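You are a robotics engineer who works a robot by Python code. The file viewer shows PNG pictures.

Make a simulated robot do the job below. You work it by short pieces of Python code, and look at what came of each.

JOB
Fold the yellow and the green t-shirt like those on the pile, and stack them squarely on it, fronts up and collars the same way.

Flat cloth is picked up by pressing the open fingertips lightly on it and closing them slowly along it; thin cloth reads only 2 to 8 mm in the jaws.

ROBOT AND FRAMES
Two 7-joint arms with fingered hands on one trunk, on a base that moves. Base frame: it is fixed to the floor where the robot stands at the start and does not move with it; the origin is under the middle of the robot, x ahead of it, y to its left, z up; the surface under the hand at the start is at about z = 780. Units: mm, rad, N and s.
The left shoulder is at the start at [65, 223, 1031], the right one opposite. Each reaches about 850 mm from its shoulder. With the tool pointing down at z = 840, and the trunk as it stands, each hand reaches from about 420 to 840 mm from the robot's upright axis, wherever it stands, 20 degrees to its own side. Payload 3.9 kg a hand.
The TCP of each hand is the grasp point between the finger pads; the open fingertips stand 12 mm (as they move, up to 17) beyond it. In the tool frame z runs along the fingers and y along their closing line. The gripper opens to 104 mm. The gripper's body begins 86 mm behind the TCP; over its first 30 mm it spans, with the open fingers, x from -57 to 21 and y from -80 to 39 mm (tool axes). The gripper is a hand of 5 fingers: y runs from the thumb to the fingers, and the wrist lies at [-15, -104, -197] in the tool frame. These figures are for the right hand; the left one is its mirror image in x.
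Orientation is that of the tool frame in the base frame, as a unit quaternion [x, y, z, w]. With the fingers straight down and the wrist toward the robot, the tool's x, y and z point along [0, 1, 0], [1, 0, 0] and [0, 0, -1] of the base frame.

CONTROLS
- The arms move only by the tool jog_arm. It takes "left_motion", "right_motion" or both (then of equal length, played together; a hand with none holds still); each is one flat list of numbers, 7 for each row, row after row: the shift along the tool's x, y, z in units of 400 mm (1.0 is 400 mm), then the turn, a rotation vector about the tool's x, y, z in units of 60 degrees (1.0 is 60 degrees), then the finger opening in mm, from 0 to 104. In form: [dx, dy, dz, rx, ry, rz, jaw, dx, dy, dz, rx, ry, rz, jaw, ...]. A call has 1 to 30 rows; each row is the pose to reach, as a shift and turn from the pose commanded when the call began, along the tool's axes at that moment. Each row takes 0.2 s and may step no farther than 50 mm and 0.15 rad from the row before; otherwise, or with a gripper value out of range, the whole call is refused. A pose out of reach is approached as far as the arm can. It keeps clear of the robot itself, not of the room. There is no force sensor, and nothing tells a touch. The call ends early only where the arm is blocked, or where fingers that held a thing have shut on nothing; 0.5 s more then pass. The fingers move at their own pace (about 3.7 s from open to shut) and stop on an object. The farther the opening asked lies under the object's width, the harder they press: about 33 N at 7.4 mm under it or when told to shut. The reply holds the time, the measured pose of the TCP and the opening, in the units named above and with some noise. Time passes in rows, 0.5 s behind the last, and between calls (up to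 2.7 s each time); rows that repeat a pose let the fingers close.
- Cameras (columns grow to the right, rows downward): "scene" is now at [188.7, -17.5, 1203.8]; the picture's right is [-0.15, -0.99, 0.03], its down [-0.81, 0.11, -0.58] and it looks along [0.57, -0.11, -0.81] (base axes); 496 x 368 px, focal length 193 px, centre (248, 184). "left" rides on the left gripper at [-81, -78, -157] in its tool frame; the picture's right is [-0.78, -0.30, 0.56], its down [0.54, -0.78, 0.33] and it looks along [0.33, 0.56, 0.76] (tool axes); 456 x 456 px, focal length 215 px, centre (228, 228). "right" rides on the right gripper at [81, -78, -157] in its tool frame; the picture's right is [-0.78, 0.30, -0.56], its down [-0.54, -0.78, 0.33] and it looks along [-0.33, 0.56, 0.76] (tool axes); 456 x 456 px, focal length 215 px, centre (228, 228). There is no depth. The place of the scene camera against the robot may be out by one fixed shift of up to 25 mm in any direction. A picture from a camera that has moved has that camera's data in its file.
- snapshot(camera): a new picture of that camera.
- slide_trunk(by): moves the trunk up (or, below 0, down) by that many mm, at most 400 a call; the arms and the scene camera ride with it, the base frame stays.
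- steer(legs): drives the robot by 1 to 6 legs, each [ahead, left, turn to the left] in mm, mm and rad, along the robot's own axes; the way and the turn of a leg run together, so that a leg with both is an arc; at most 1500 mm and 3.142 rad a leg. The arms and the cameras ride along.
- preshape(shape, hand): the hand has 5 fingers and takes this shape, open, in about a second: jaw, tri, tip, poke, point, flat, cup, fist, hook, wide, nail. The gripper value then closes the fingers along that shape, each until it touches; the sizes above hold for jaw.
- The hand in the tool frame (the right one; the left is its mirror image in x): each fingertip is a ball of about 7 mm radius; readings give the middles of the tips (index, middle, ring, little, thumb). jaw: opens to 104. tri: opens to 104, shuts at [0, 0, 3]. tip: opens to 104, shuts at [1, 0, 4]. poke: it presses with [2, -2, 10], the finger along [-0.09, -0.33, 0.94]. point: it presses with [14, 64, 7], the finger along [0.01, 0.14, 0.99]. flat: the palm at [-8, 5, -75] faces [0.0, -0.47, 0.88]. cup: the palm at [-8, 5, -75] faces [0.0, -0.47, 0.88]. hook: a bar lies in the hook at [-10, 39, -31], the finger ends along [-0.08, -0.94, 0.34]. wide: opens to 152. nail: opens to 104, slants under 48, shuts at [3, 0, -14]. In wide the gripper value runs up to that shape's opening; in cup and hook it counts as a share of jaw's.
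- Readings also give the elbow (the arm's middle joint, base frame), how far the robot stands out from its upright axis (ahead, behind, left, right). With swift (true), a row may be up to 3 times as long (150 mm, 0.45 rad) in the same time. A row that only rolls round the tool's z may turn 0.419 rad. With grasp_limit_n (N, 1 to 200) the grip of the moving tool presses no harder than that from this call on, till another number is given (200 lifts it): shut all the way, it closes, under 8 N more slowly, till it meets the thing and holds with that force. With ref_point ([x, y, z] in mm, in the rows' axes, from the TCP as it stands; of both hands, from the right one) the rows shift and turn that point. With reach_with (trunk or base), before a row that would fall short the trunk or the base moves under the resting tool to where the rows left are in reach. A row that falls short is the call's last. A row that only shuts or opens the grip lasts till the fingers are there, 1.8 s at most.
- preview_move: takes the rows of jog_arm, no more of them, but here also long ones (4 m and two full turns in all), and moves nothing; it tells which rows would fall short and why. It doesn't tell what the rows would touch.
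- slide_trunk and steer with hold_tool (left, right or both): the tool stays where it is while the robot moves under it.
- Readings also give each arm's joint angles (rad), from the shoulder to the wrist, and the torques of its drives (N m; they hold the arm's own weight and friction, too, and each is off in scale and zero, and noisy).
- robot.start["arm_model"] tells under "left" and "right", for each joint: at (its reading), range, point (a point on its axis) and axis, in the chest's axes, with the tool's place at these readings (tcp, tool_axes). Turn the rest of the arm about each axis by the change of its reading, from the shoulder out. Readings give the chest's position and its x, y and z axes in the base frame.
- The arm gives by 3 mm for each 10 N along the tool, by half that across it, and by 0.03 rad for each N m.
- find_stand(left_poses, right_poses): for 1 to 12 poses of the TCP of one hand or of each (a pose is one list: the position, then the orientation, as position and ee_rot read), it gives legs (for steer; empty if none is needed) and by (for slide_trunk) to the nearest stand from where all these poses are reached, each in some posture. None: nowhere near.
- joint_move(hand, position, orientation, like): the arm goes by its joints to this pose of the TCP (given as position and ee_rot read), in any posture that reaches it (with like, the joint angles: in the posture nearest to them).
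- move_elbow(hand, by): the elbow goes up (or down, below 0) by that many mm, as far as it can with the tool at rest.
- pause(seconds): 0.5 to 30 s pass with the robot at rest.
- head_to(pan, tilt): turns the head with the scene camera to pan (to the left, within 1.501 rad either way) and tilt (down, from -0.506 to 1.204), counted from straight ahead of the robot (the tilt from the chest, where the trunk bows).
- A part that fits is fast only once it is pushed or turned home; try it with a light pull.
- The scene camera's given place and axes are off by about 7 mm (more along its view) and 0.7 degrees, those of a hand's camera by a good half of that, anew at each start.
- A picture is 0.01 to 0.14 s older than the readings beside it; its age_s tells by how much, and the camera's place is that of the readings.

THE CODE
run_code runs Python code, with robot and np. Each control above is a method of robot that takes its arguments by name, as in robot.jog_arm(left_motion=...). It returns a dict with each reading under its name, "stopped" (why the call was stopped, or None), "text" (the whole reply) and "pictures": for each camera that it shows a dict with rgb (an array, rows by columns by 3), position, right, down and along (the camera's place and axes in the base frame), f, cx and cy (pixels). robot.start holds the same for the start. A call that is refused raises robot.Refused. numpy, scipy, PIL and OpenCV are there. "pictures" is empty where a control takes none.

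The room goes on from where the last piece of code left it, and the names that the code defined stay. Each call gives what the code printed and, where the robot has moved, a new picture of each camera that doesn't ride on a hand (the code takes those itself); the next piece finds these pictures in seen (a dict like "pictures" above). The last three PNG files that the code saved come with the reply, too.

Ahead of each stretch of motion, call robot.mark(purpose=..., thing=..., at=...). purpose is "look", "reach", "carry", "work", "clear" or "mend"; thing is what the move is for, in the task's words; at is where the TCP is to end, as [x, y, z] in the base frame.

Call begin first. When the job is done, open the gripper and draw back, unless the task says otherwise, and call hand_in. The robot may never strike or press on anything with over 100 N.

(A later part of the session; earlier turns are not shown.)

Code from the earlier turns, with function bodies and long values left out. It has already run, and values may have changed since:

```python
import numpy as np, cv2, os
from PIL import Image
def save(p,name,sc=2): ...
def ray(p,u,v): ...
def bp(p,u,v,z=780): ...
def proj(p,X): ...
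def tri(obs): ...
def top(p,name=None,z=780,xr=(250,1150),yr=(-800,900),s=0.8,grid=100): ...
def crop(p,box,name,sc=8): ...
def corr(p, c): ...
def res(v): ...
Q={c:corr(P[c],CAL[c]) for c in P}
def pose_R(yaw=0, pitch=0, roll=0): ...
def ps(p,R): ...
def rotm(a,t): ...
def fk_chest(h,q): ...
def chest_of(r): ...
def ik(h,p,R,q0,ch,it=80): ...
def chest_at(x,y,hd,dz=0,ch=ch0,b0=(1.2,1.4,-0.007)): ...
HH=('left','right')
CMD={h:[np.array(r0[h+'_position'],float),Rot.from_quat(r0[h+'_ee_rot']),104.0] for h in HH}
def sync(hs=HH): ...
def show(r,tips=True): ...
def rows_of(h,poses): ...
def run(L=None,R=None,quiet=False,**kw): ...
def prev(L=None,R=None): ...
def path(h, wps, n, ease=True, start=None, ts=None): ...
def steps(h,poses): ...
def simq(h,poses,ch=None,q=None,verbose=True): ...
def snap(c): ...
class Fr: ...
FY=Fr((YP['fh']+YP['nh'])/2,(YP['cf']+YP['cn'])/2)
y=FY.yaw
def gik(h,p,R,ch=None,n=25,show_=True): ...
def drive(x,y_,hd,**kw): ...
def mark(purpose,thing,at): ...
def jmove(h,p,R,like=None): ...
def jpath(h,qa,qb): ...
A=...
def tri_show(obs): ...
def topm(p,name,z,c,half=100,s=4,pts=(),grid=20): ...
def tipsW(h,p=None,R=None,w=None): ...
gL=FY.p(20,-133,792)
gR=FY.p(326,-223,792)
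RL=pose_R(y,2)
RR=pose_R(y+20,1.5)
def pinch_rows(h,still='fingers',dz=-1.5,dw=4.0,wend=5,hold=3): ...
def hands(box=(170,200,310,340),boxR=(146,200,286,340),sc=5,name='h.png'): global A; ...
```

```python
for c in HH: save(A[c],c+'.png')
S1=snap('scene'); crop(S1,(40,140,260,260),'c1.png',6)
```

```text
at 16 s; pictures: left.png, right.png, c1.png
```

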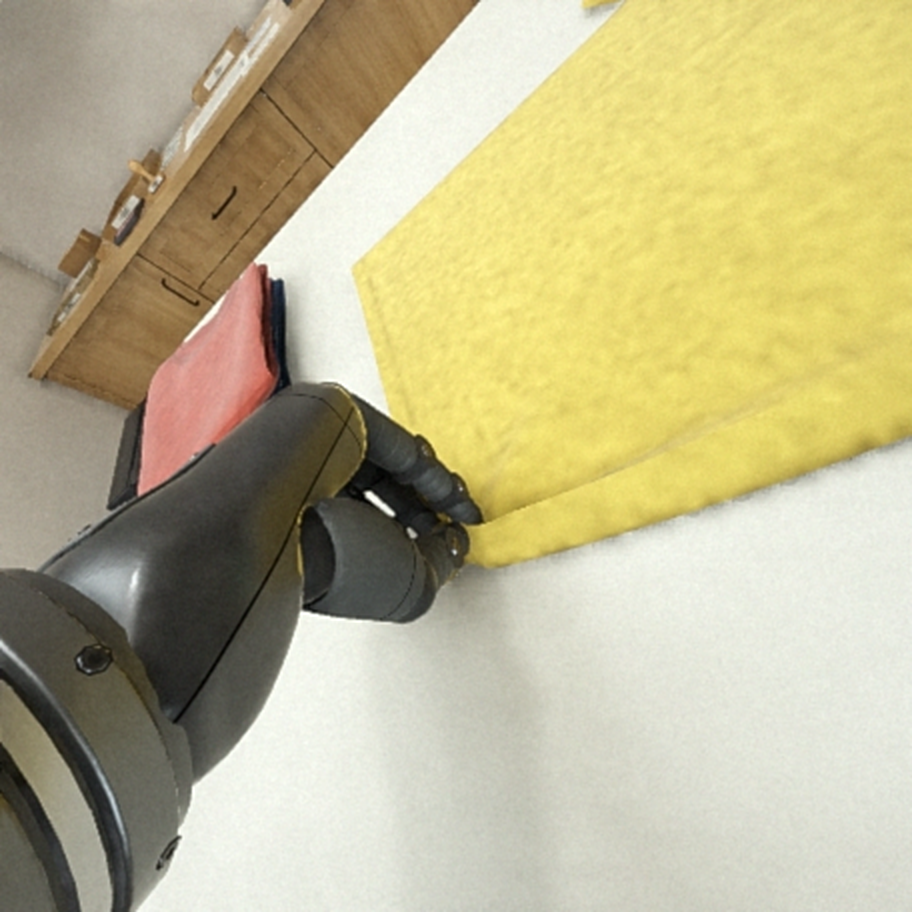

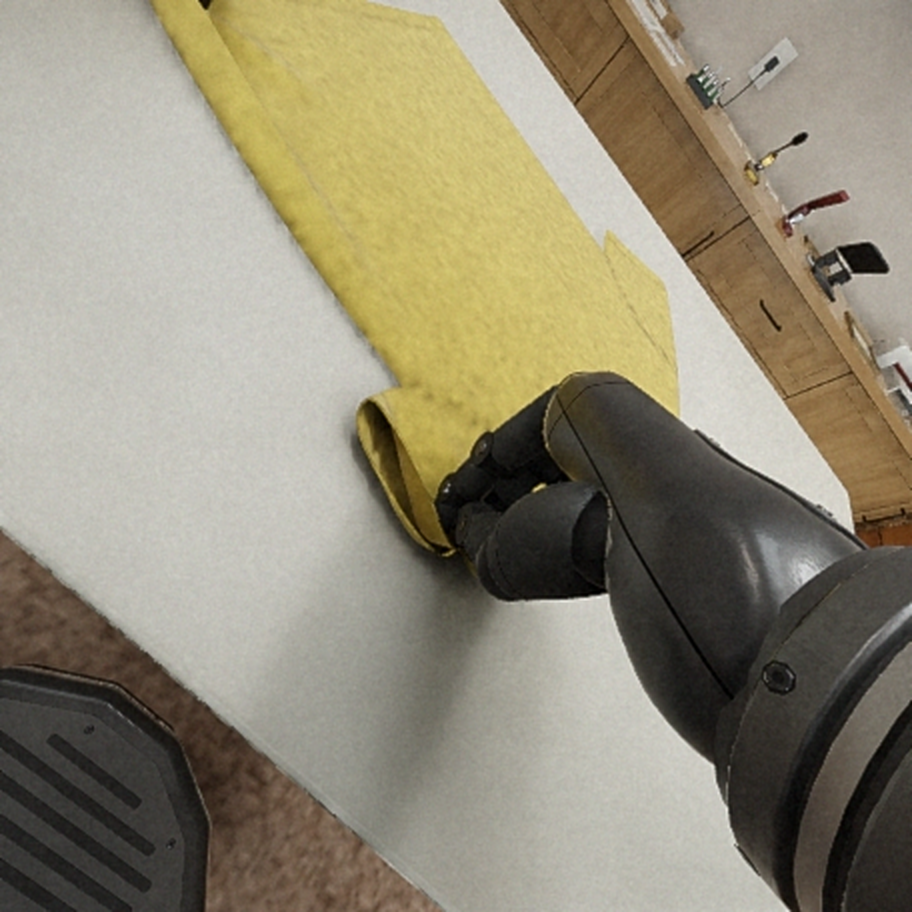

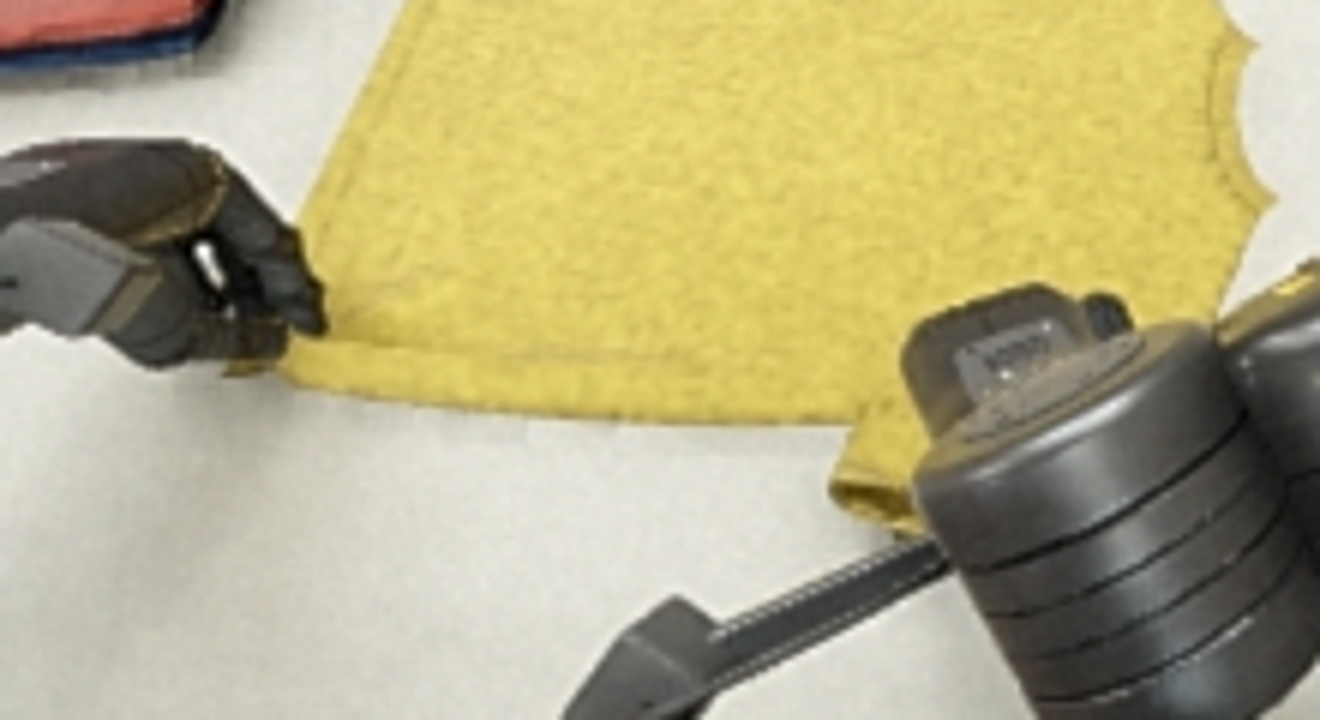

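```python
def arc(F,s,t0,t1,z0,z1,hgt,yaw0,yaw1,pit0,pit1,u,w=0,s1=None):
    th=np.pi*u; k=(1-np.cos(th))/2
    s1=s if s1 is None else s1
    return (F.p(s+(s1-s)*k,t0+(t1-t0)*k,z0+(z1-z0)*k+hgt*np.sin(th)),pose_R(yaw0+(yaw1-yaw0)*u,pit0+(pit1-pit0)*u),w)
sl,tl=FY.st(CMD['left'][0]); sr,tr=FY.st(CMD['right'][0]); print(sl,tl,sr,tr)
aL=lambda u: arc(FY,sl,tl,-70,792,806,20,y,y,2,-35,u)
aR=lambda u: arc(FY,sr,tr,12,792,810,85,y+20,y+15,1.5,-25,u)
L=[aL(u) for u in np.linspace(0,0.5,11)[1:]]; R=[aR(u) for u in np.linspace(0,0.5,11)[1:]]
r=prev([aL(u) for u in np.linspace(0,1,21)[1:]],[aR(u) for u in np.linspace(0,1,21)[1:]])
if 'short' not in r['text']:
    mark('work','yellow t-shirt, fold the near side in',aL(1)[0])
    run(L,R); hands()
    for c in HH: save(A[c],c+'.png')
```

```text
20.0 -120.5 321.7 -211.3
every row is in reach
left fingertips at the last pose, as now bent (base frame): [[668.0, 214.0, 798.0], [672.0, 233.0, 798.0], [670.0, 247.0, 805.0], [682.0, 260.0, 814.0], [666.0, 223.0, 807.0]]
right fingertips at the last pose, as now bent (base frame): [[693.0, -85.0, 807.0], [701.0, -104.0, 800.0], [696.0, -118.0, 808.0], [704.0, -132.0, 819.0], [704.0, -93.0, 811.0]]
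left  p=[639.4 225.4 819.3] d=[-0.2  0.2  0.3] dR=[ 0.001 -0.002 -0.001] w=1.2
   tips(tool) i,m,t [[-6.5, 10.5, 3.8], [12.8, 9.5, 3.7], [1.4, 2.5, -1.5]]  low z [805.7 806.1 811.3 822.7 813. ]  q [1.518, 1.073, -1.218, 1.803, 1.272, -1.435, 0.632]  tau [9.28, 3.55, 6.58, 0.63, -0.13, 0.38, 0.04]
right p=[581.7 -70.3 885.9] d=[ 0.3  0.5 -0.1] dR=[-0.001 -0.001  0.002] w=0.5
   tips(tool) i,m,t [[6.5, 2.4, 1.7], [-14.5, 12.3, 4.9], [-3.8, 11.2, -5.1]]  low z [876.7 871.6 877.6 890.5 881.6]  q [1.906, 0.36, -1.511, 1.778, 1.309, -1.48, 1.189]  tau [15.89, -0.28, 7.52, -0.66, -0.58, 0.07, 0.02]
t 18.9 base [82.9, -21.9, -0.113] chest [114.9, -22.6, 1037.6]
at 19 s; pictures: scene, h.png, left.png, right.png
```

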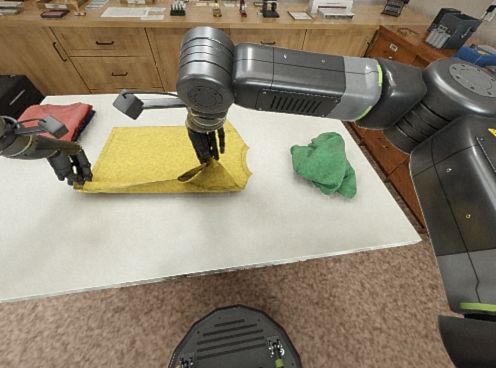

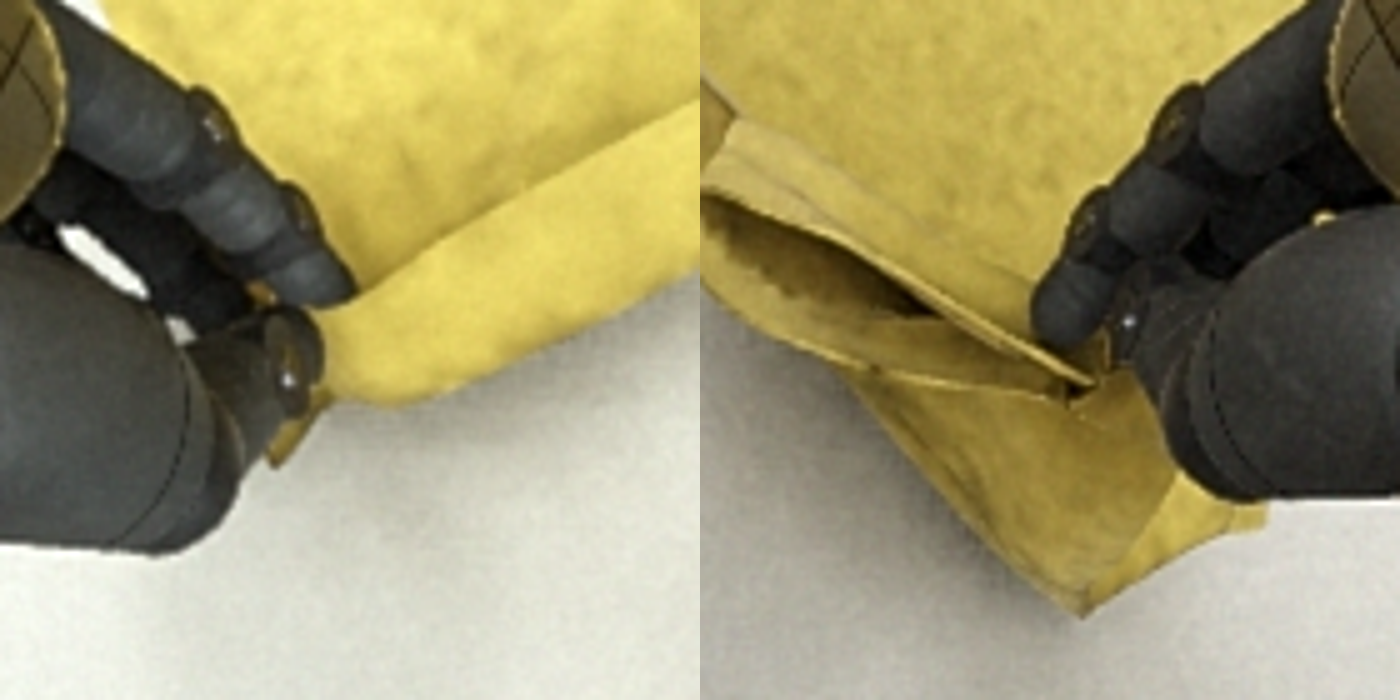

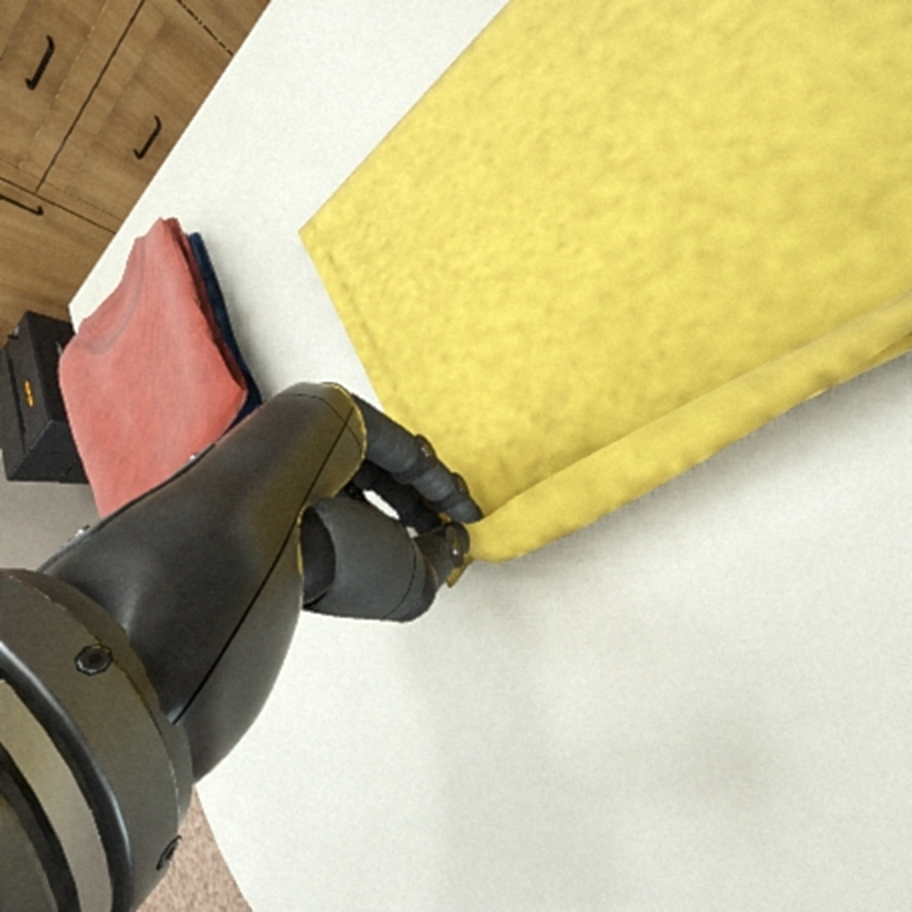

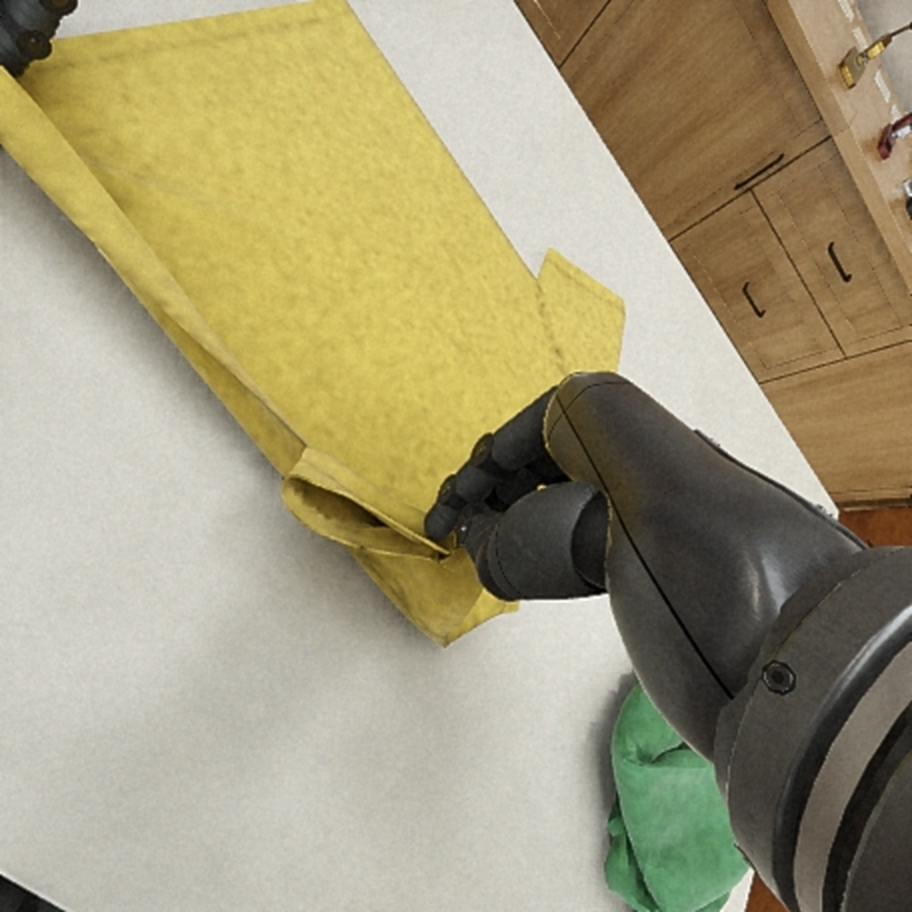

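```python
us=np.linspace(0.5,1,11)[1:]
run([aL(u) for u in us],[aR(u) for u in us])
def topF(p,F,name=None,z=786,sr=(-60,500),tr=(-200,290),s=2,grid=50):
    ss=np.arange(sr[0],sr[1],1/s); tt=np.arange(tr[1],tr[0],-1/s)
    Sg,Tg=np.meshgrid(ss,tt); G=np.concatenate([F.H+Sg[...,None]*F.a+Tg[...,None]*F.b,np.full(Sg.shape+(1,),z)],-1)
    uv,a=proj(p,G); uv=uv-0.5; uv[a<=0]=-100
    im=cv2.remap(np.ascontiguousarray(p['rgb']).astype(np.uint8),uv[...,0].astype(np.float32),uv[...,1].astype(np.float32),cv2.INTER_CUBIC)
    ov=im.copy()
    xs=range(int(np.ceil(sr[0]/grid)*grid),int(sr[1]),grid); ys=range(int(np.ceil(tr[0]/grid)*grid),int(tr[1]),grid)
    for x in xs: c=int((x-sr[0])*s); cv2.line(ov,(c,0),(c,im.shape[0]),(0,0,255),1)
    for t in ys: r=int((tr[1]-t)*s); cv2.line(ov,(0,r),(im.shape[1],r),(0,0,255),1)
    im=cv2.addWeighted(im,0.8,ov,0.2,0)
    for x in xs: cv2.putText(im,str(x),(int((x-sr[0])*s)+2,12),0,0.4,(255,0,0),1)
    for t in ys: cv2.putText(im,str(t),(2,int((tr[1]-t)*s)-2),0,0.4,(255,0,0),1)
    if name: Image.fromarray(im).save(name)
    return im
A={c:snap(c) for c in ('left','right','scene')}
topF(A['scene'],FY,'t1.png')
for c in HH: save(A[c],c+'.png')
```

```text
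left  p=[663.7 220.9 806.4] d=[-0.8  0.2  0.4] dR=[-0.002 -0.001 -0.001] w=0.8
   tips(tool) i,m,t [[-6.5, 10.5, 3.8], [13.4, 8.1, 4.9], [1.4, 2.5, -1.5]]  low z [790.3 790.7 798.  806.7 799.2]  q [1.578, 0.815, -1.267, 1.361, 1.393, -1.67, 0.447]  tau [11.98, 3.34, 6.59, 1.39, 0.11, 0.22, 0.06]
right p=[691.9 -91.2 809.5] d=[ 0.6 -0.4 -0.5] dR=[-0.001 -0.003  0.002] w=0.5
   tips(tool) i,m,t [[6.5, 2.4, 1.7], [-14.5, 12.3, 4.9], [-3.8, 11.2, -5.1]]  low z [799.9 792.9 800.9 812.4 802.4]  q [1.756, 0.12, -1.543, 1.014, 1.41, -1.424, 0.703]  tau [18.81, -0.14, 6.6, -0.1, -0.21, 0.0, -0.01]
t 24.0 base [82.9, -21.9, -0.113] chest [115.2, -22.6, 1038.7]
at 24 s; pictures: scene, t1.png, left.png, right.png
```

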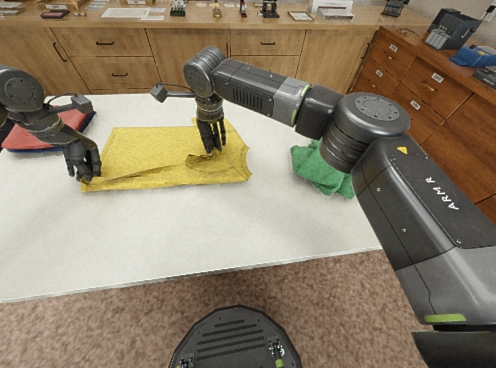

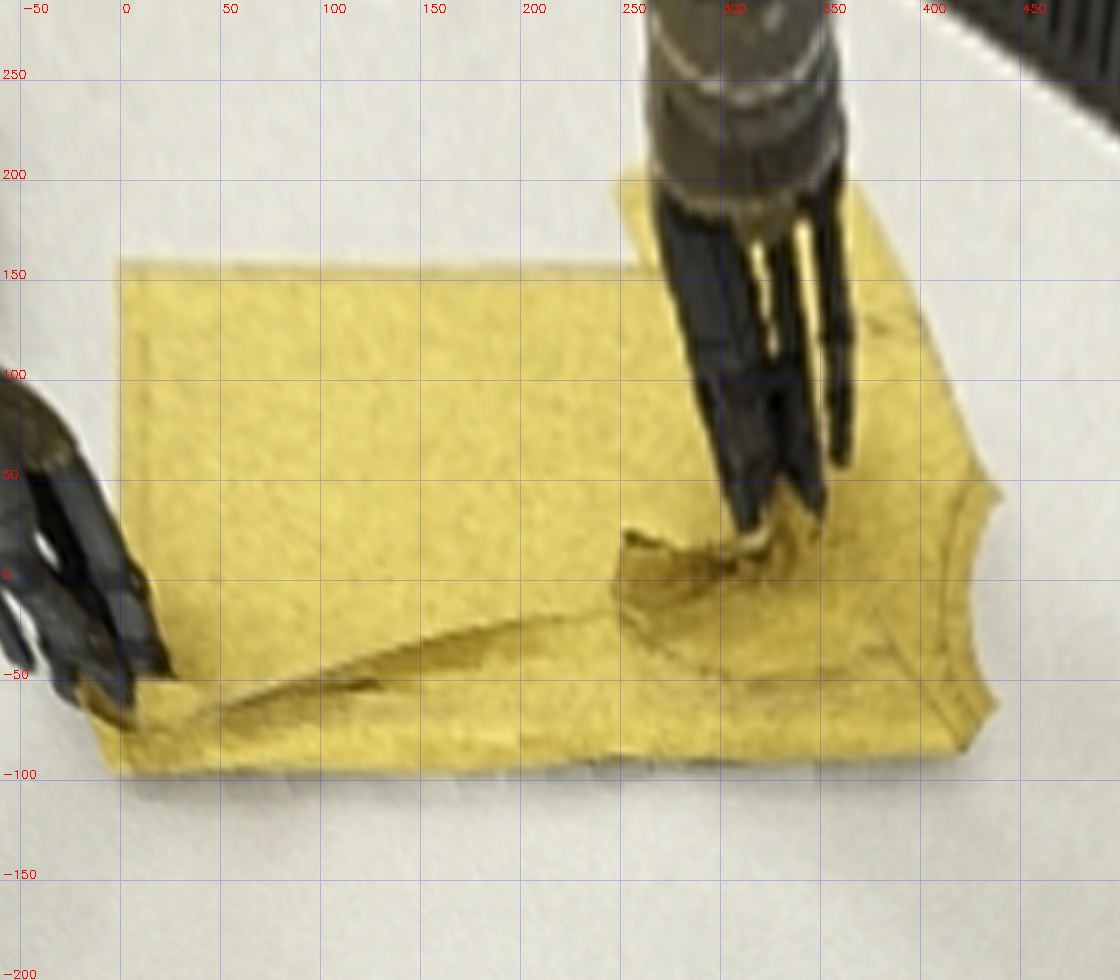

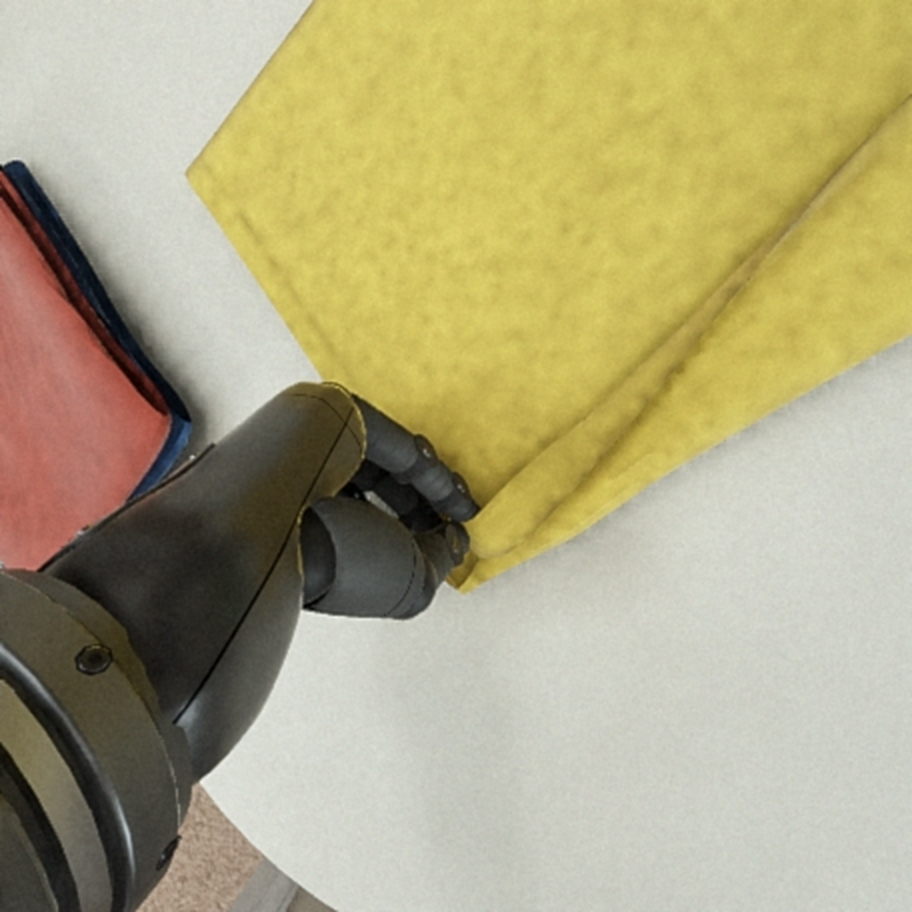

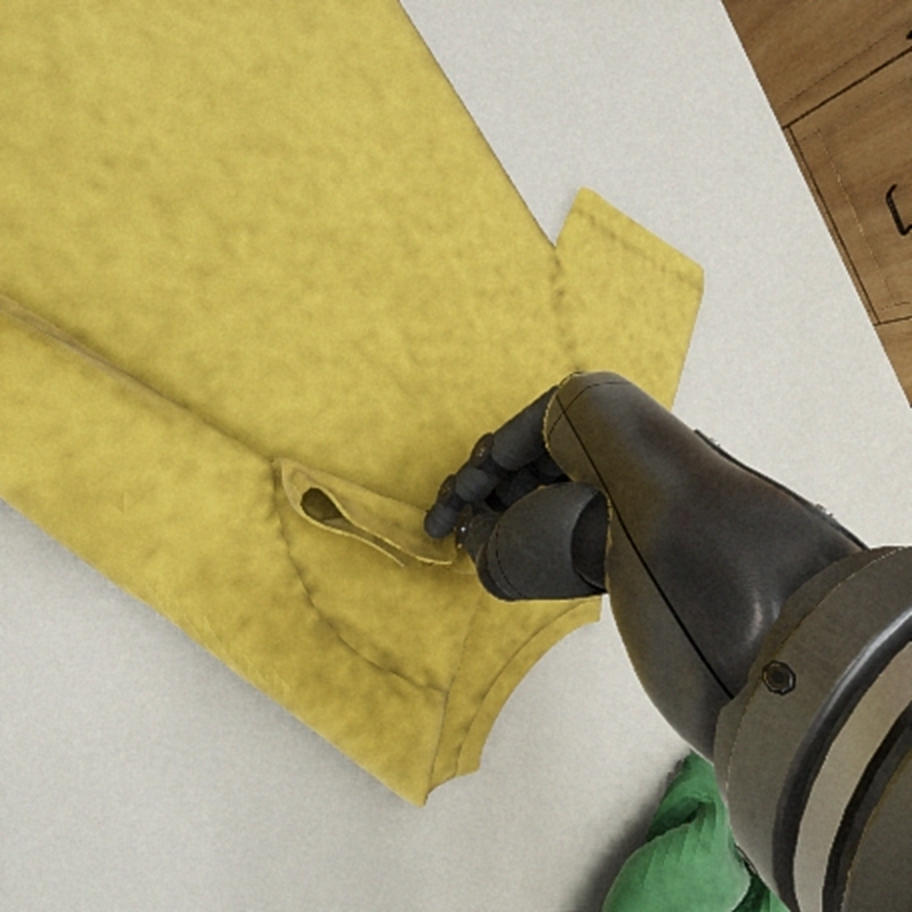

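```python
topF(A['right'],FY,'t1.png',z=785,sr=(100,480),tr=(-130,280),s=2.5); topF(A['left'],FY,'t2.png',z=785,sr=(-40,300),tr=(-130,200),s=2.5)
```

```text
at 24 s; pictures: t1.png, t2.png
```

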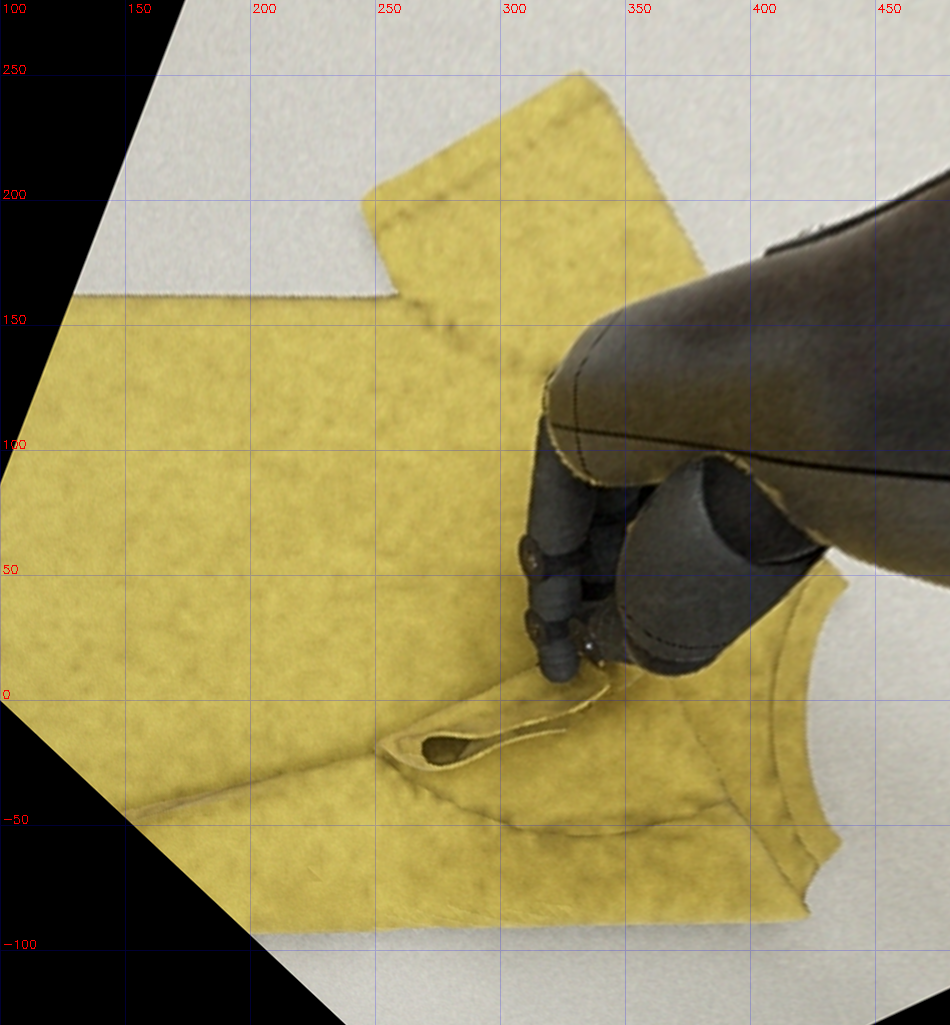

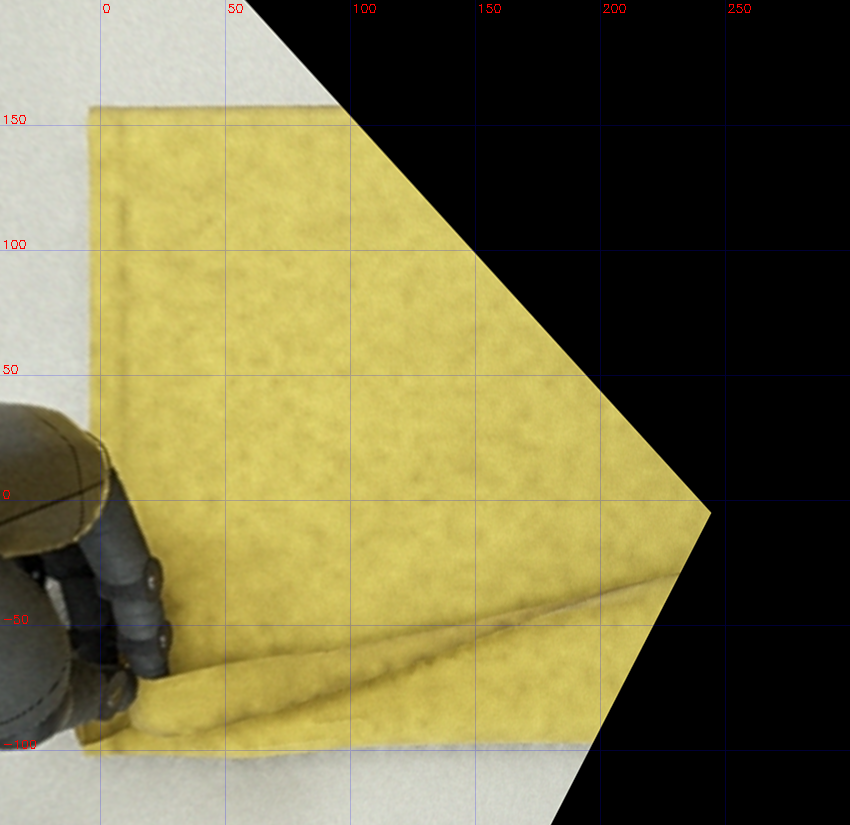

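```python
def mv(h,d=(0,0,0),R=None,w=None):
    return (CMD[h][0]+np.array(d,float), R or CMD[h][1], CMD[h][2] if w is None else w)
b3=np.r_[FY.b,0]; a3=np.r_[FY.a,0]; Z=np.array([0,0,1.])
run(path('left',[mv('left',12*b3)],4),path('right',[mv('right',-15*b3-2*Z)],4),quiet=True)
mark('clear','yellow t-shirt, let go of the near side',CMD['left'][0]+25*b3+60*Z)
L=path('left',[mv('left',4*Z,w=24)],5,ease=False); R=path('right',[mv('right',4*Z,w=24)],5,ease=False)
L+=path('left',[mv('left',14*b3+20*Z,w=30),mv('left',40*b3+70*Z,pose_R(y,-15),w=30)],7,start=L[-1])
R+=path('right',[mv('right',14*b3+20*Z,w=30),mv('right',30*b3+70*Z,pose_R(y+10,-8),w=30)],7,start=R[-1])
run(L,R)
A={c:snap(c) for c in ('left','right','scene')}
topF(A['scene'],FY,'t1.png')
for c in HH: save(A[c],c+'.png')
```

```text
left  p=[714.4 212.  877.1] d=[-1.3  0.6  1.1] dR=[ 0.001  0.002 -0.   ] w=30.7
   tips(tool) i,m,t [[-5.7, 21.2, 4.2], [11.3, 21.9, 4.1], [0.0, -23.3, 2.3]]  low z [860.5 860.4 864.1 874.7 873.9]  q [1.663, 0.866, -1.206, 1.466, 1.286, -1.51, 0.485]  tau [11.99, 0.9, 7.58, 1.04, 0.07, 0.45, -0.05]
right p=[706.6 -93.3 878.1] d=[0.6 0.2 0.1] dR=[-0.002  0.     0.001] w=28.6
   tips(tool) i,m,t [[6.6, 21.8, 4.5], [-11.2, 21.5, 4.0], [-0.4, -23.0, 2.5]]  low z [863.6 864.2 867.1 880.  871.8]  q [1.885, 0.237, -1.573, 1.304, 1.255, -1.342, 0.998]  tau [18.07, 0.9, 7.52, -0.29, -0.49, 0.16, 0.04]
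t 30.0 base [82.8, -21.9, -0.113] chest [114.6, -22.6, 1039.0]
at 30 s; pictures: scene, t1.png, left.png, right.png
```

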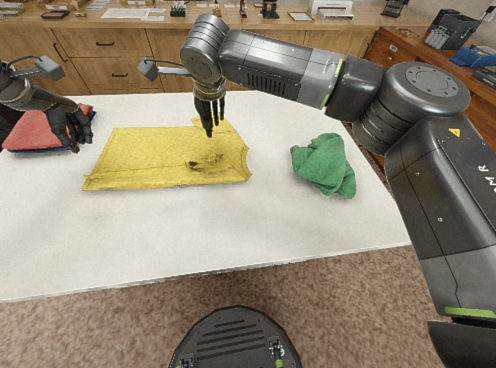

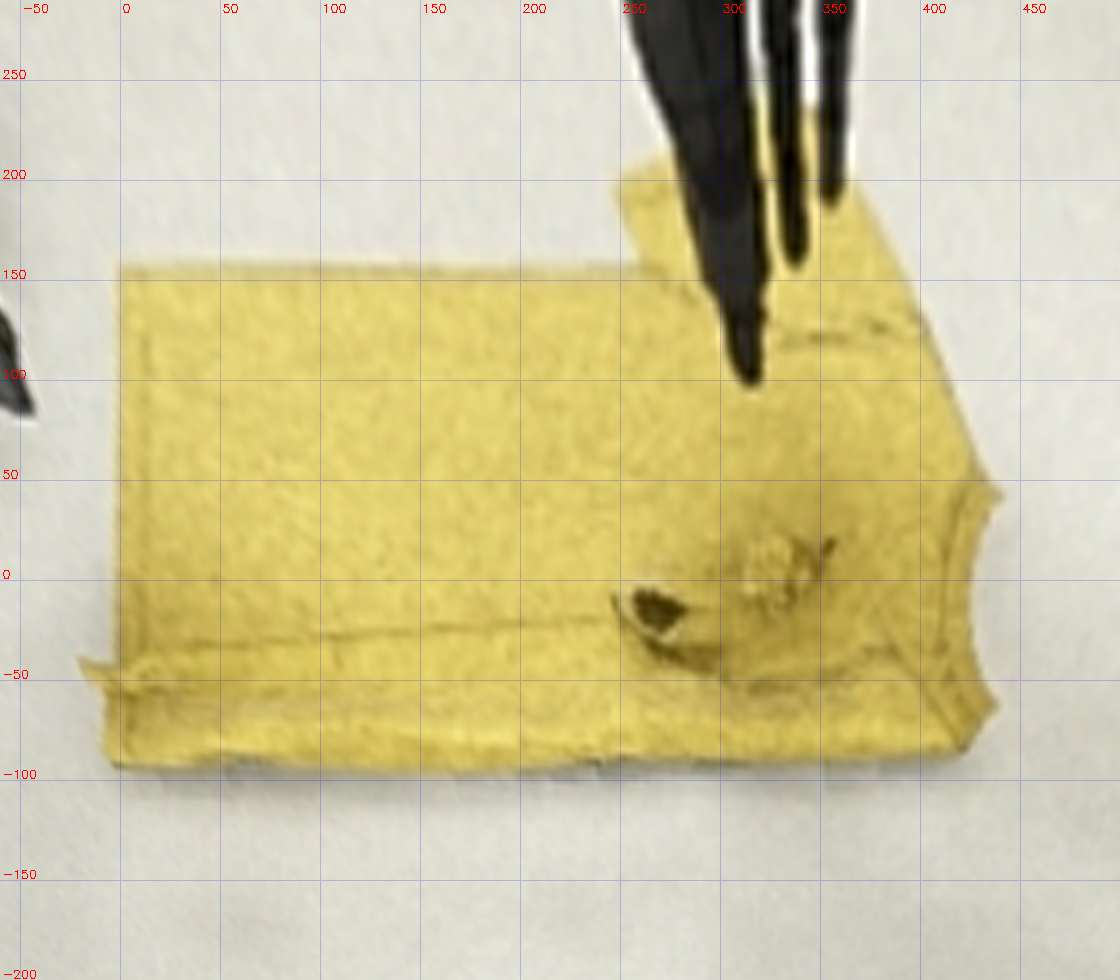

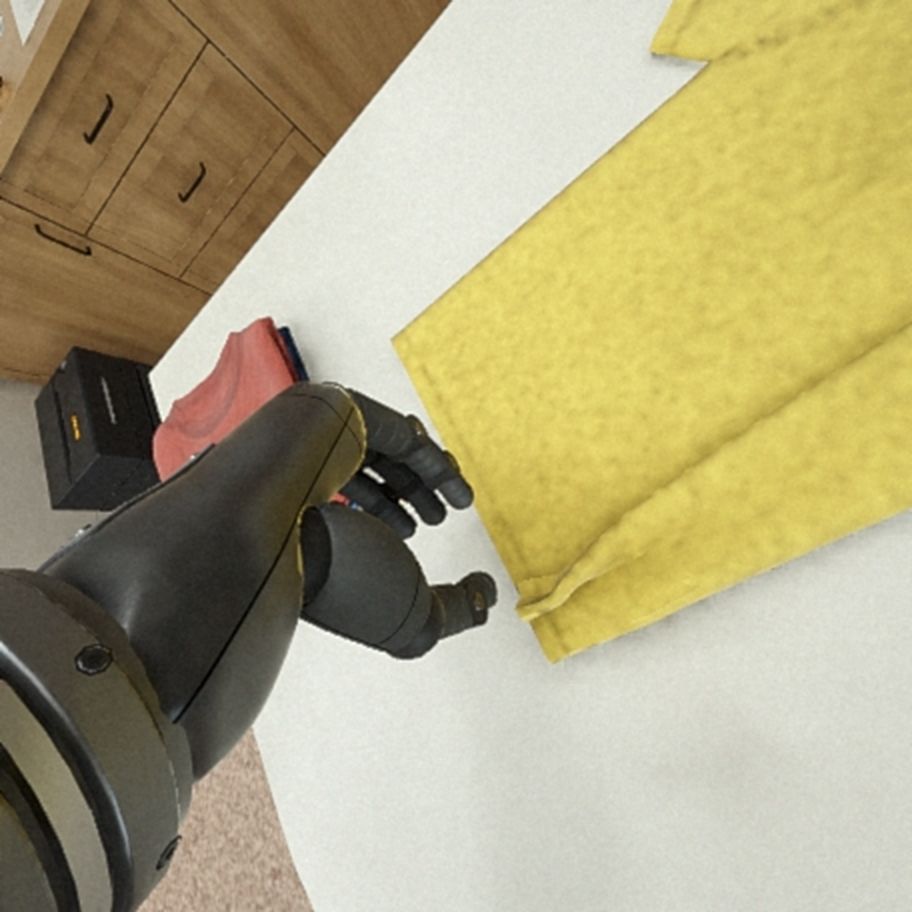

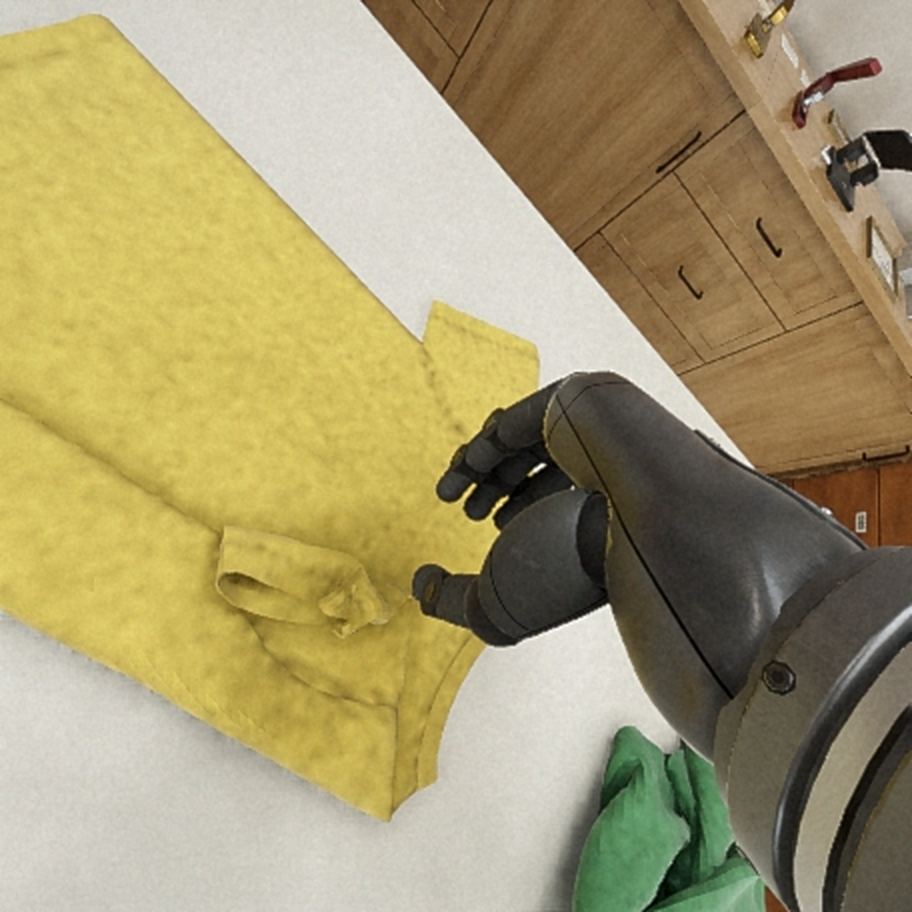

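```python
crop(A['right'],(95,245,225,335),'c1.png',9); crop(A['scene'],(170,140,250,190),'c2.png',14)
Image.fromarray(np.hstack([topF(A[c],FY,None,z=790,sr=(220,400),tr=(-100,80),s=4,grid=20) for c in ('right','scene')])).save('t1.png')
```

```text
at 30 s; pictures: c1.png, c2.png, t1.png
```

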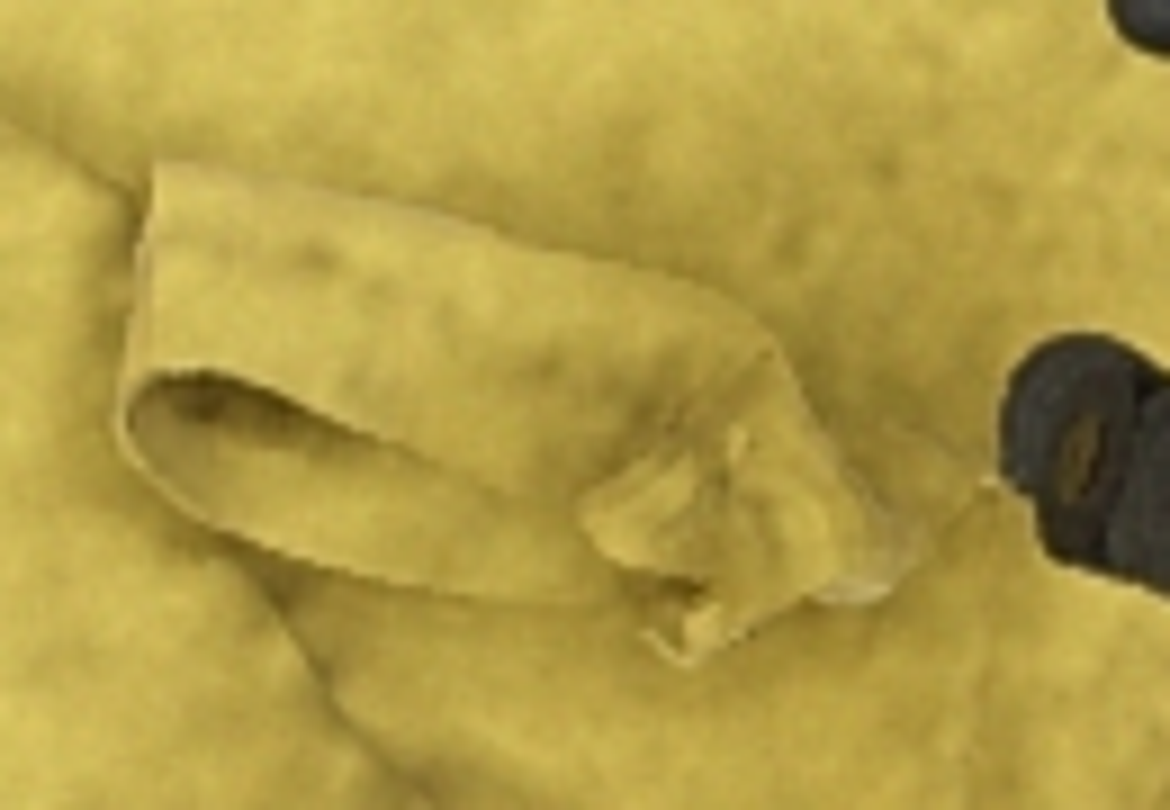

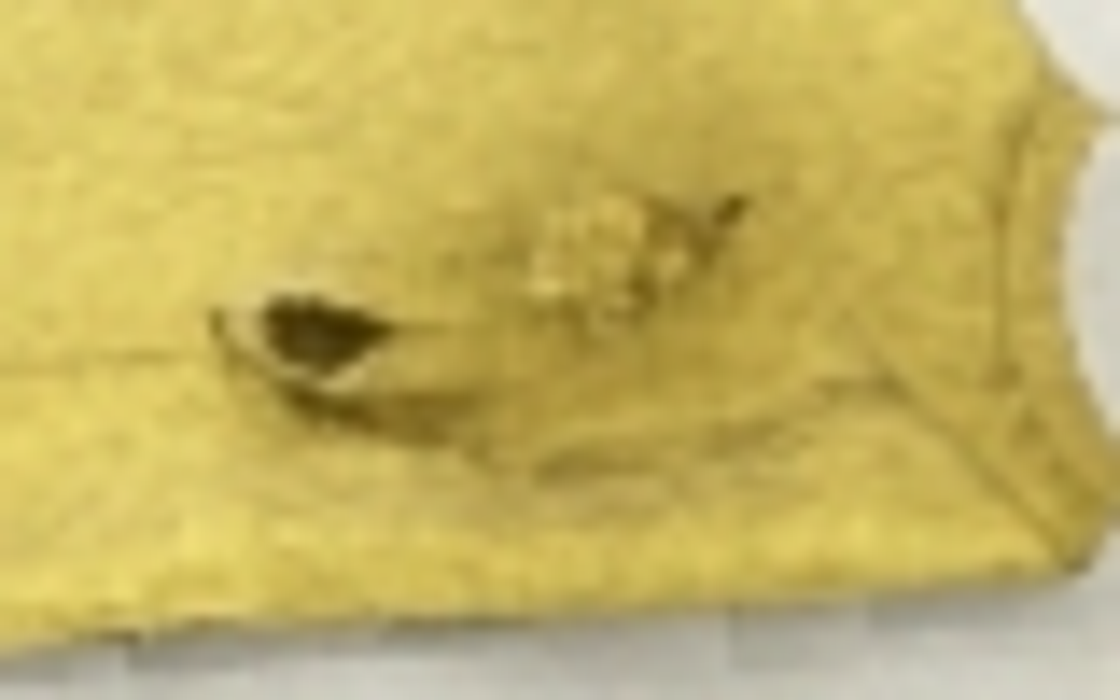

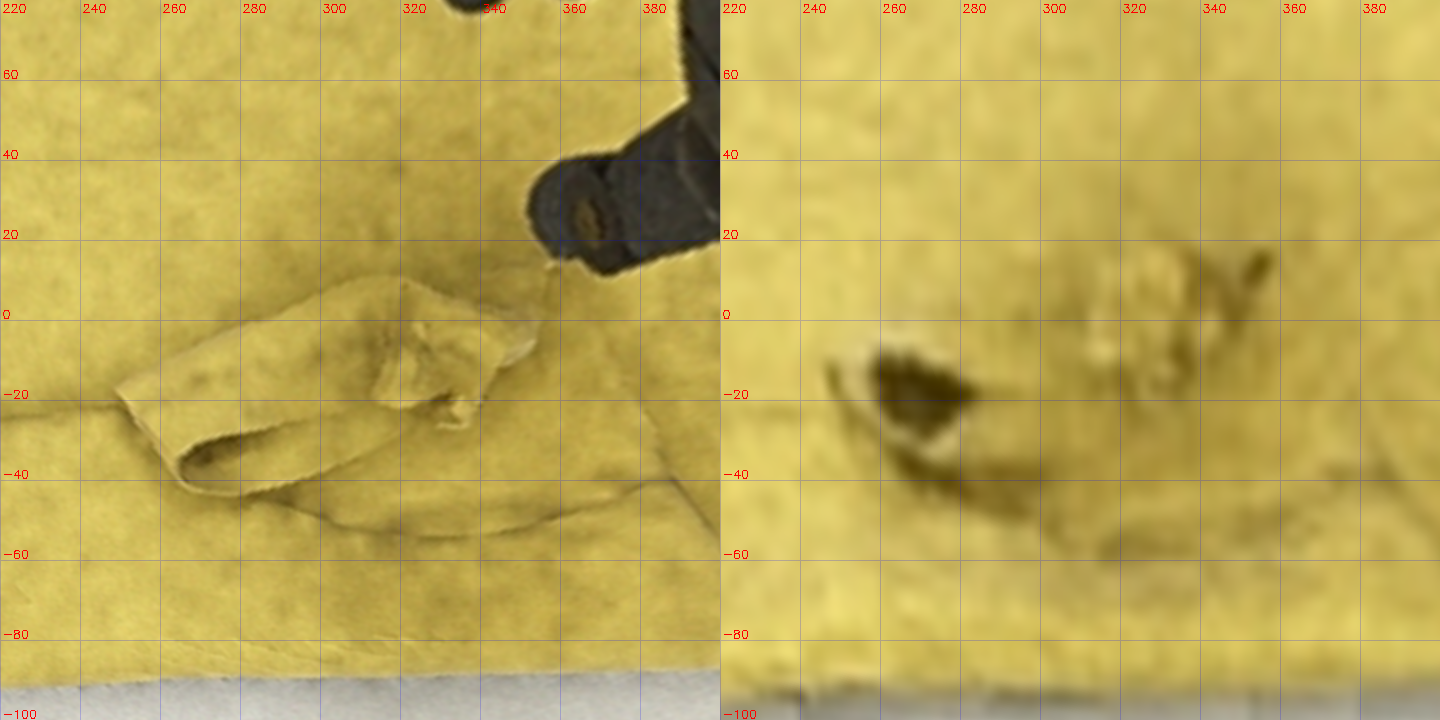

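```python
def tcp_for(h,tip,R,w,which='thumb'):
    off=np.array([0,-w/2-8,2.5]) if which=='thumb' else np.array([(-2.5 if h=='right' else 2.5),w/2+7,4])
    return (np.array(tip,float)-R.apply(off),R,w)
Rs=pose_R(y+15,18)
mark('mend','yellow t-shirt, brush the turned-back cuff flat',tcp_for('right',FY.p(305,60,797),Rs,50)[0])
R=path('right',[tcp_for('right',FY.p(322,-52,825),Rs,50),tcp_for('right',FY.p(322,-50,796.5),Rs,50)],9)
R+=path('right',[tcp_for('right',FY.p(318,0,796.5),Rs,50),tcp_for('right',FY.p(312,50,795.5),Rs,50),tcp_for('right',FY.p(310,70,800),Rs,50),tcp_for('right',FY.p(310,90,850),pose_R(y+8,12),40)],14,start=R[-1])
print(steps('right',R)); r=prev(R=R)
if 'short' not in r['text']:
    run(R=R)
    A={c:snap(c) for c in ('right','scene')}
    Image.fromarray(np.hstack([topF(A[c],FY,None,z=788,sr=(220,460),tr=(-110,110),s=3,grid=20) for c in ('right','scene')])).save('t1.png'); save(A['right'],'right.png')
```

```text
(np.float64(15.960803419917733), 0.0961439006661696)
every row is in reach
right fingertips at the last pose, as now bent (base frame): [[819.0, -89.0, 859.0], [819.0, -106.0, 859.0], [818.0, -122.0, 862.0], [816.0, -138.0, 875.0], [775.0, -93.0, 851.0]]
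left  p=[714.7 212.1 877. ] d=[-1.   0.7  1. ] dR=[ 0.001  0.004 -0.003] w=30.7
   tips(tool) i,m,t [[-5.7, 21.2, 4.2], [11.3, 21.9, 4.1], [0.0, -23.3, 2.3]]  low z [860.4 860.3 863.9 874.5 873.9]  q [1.665, 0.866, -1.206, 1.466, 1.288, -1.513, 0.485]  tau [12.09, 1.14, 6.71, 0.43, 0.0, 0.41, 0.02]
right p=[797.6 -94.6 858.2] d=[ 0.6 -0.3 -0.1] dR=[ 0.002  0.003 -0.001] w=39.9
   tips(tool) i,m,t [[6.1, 27.0, 3.8], [-11.1, 27.0, 4.5], [0.3, -26.7, 3.1]]  low z [853.  852.3 856.6 868.8 842.7]  q [1.831, 0.18, -1.681, 1.185, 0.901, -1.051, 1.166]  tau [18.65, -0.27, 6.96, -0.79, -0.77, 0.17, -0.01]
t 35.1 base [82.8, -21.8, -0.113] chest [115.3, -22.6, 1038.3]
at 35 s; pictures: scene, t1.png, right.png
```

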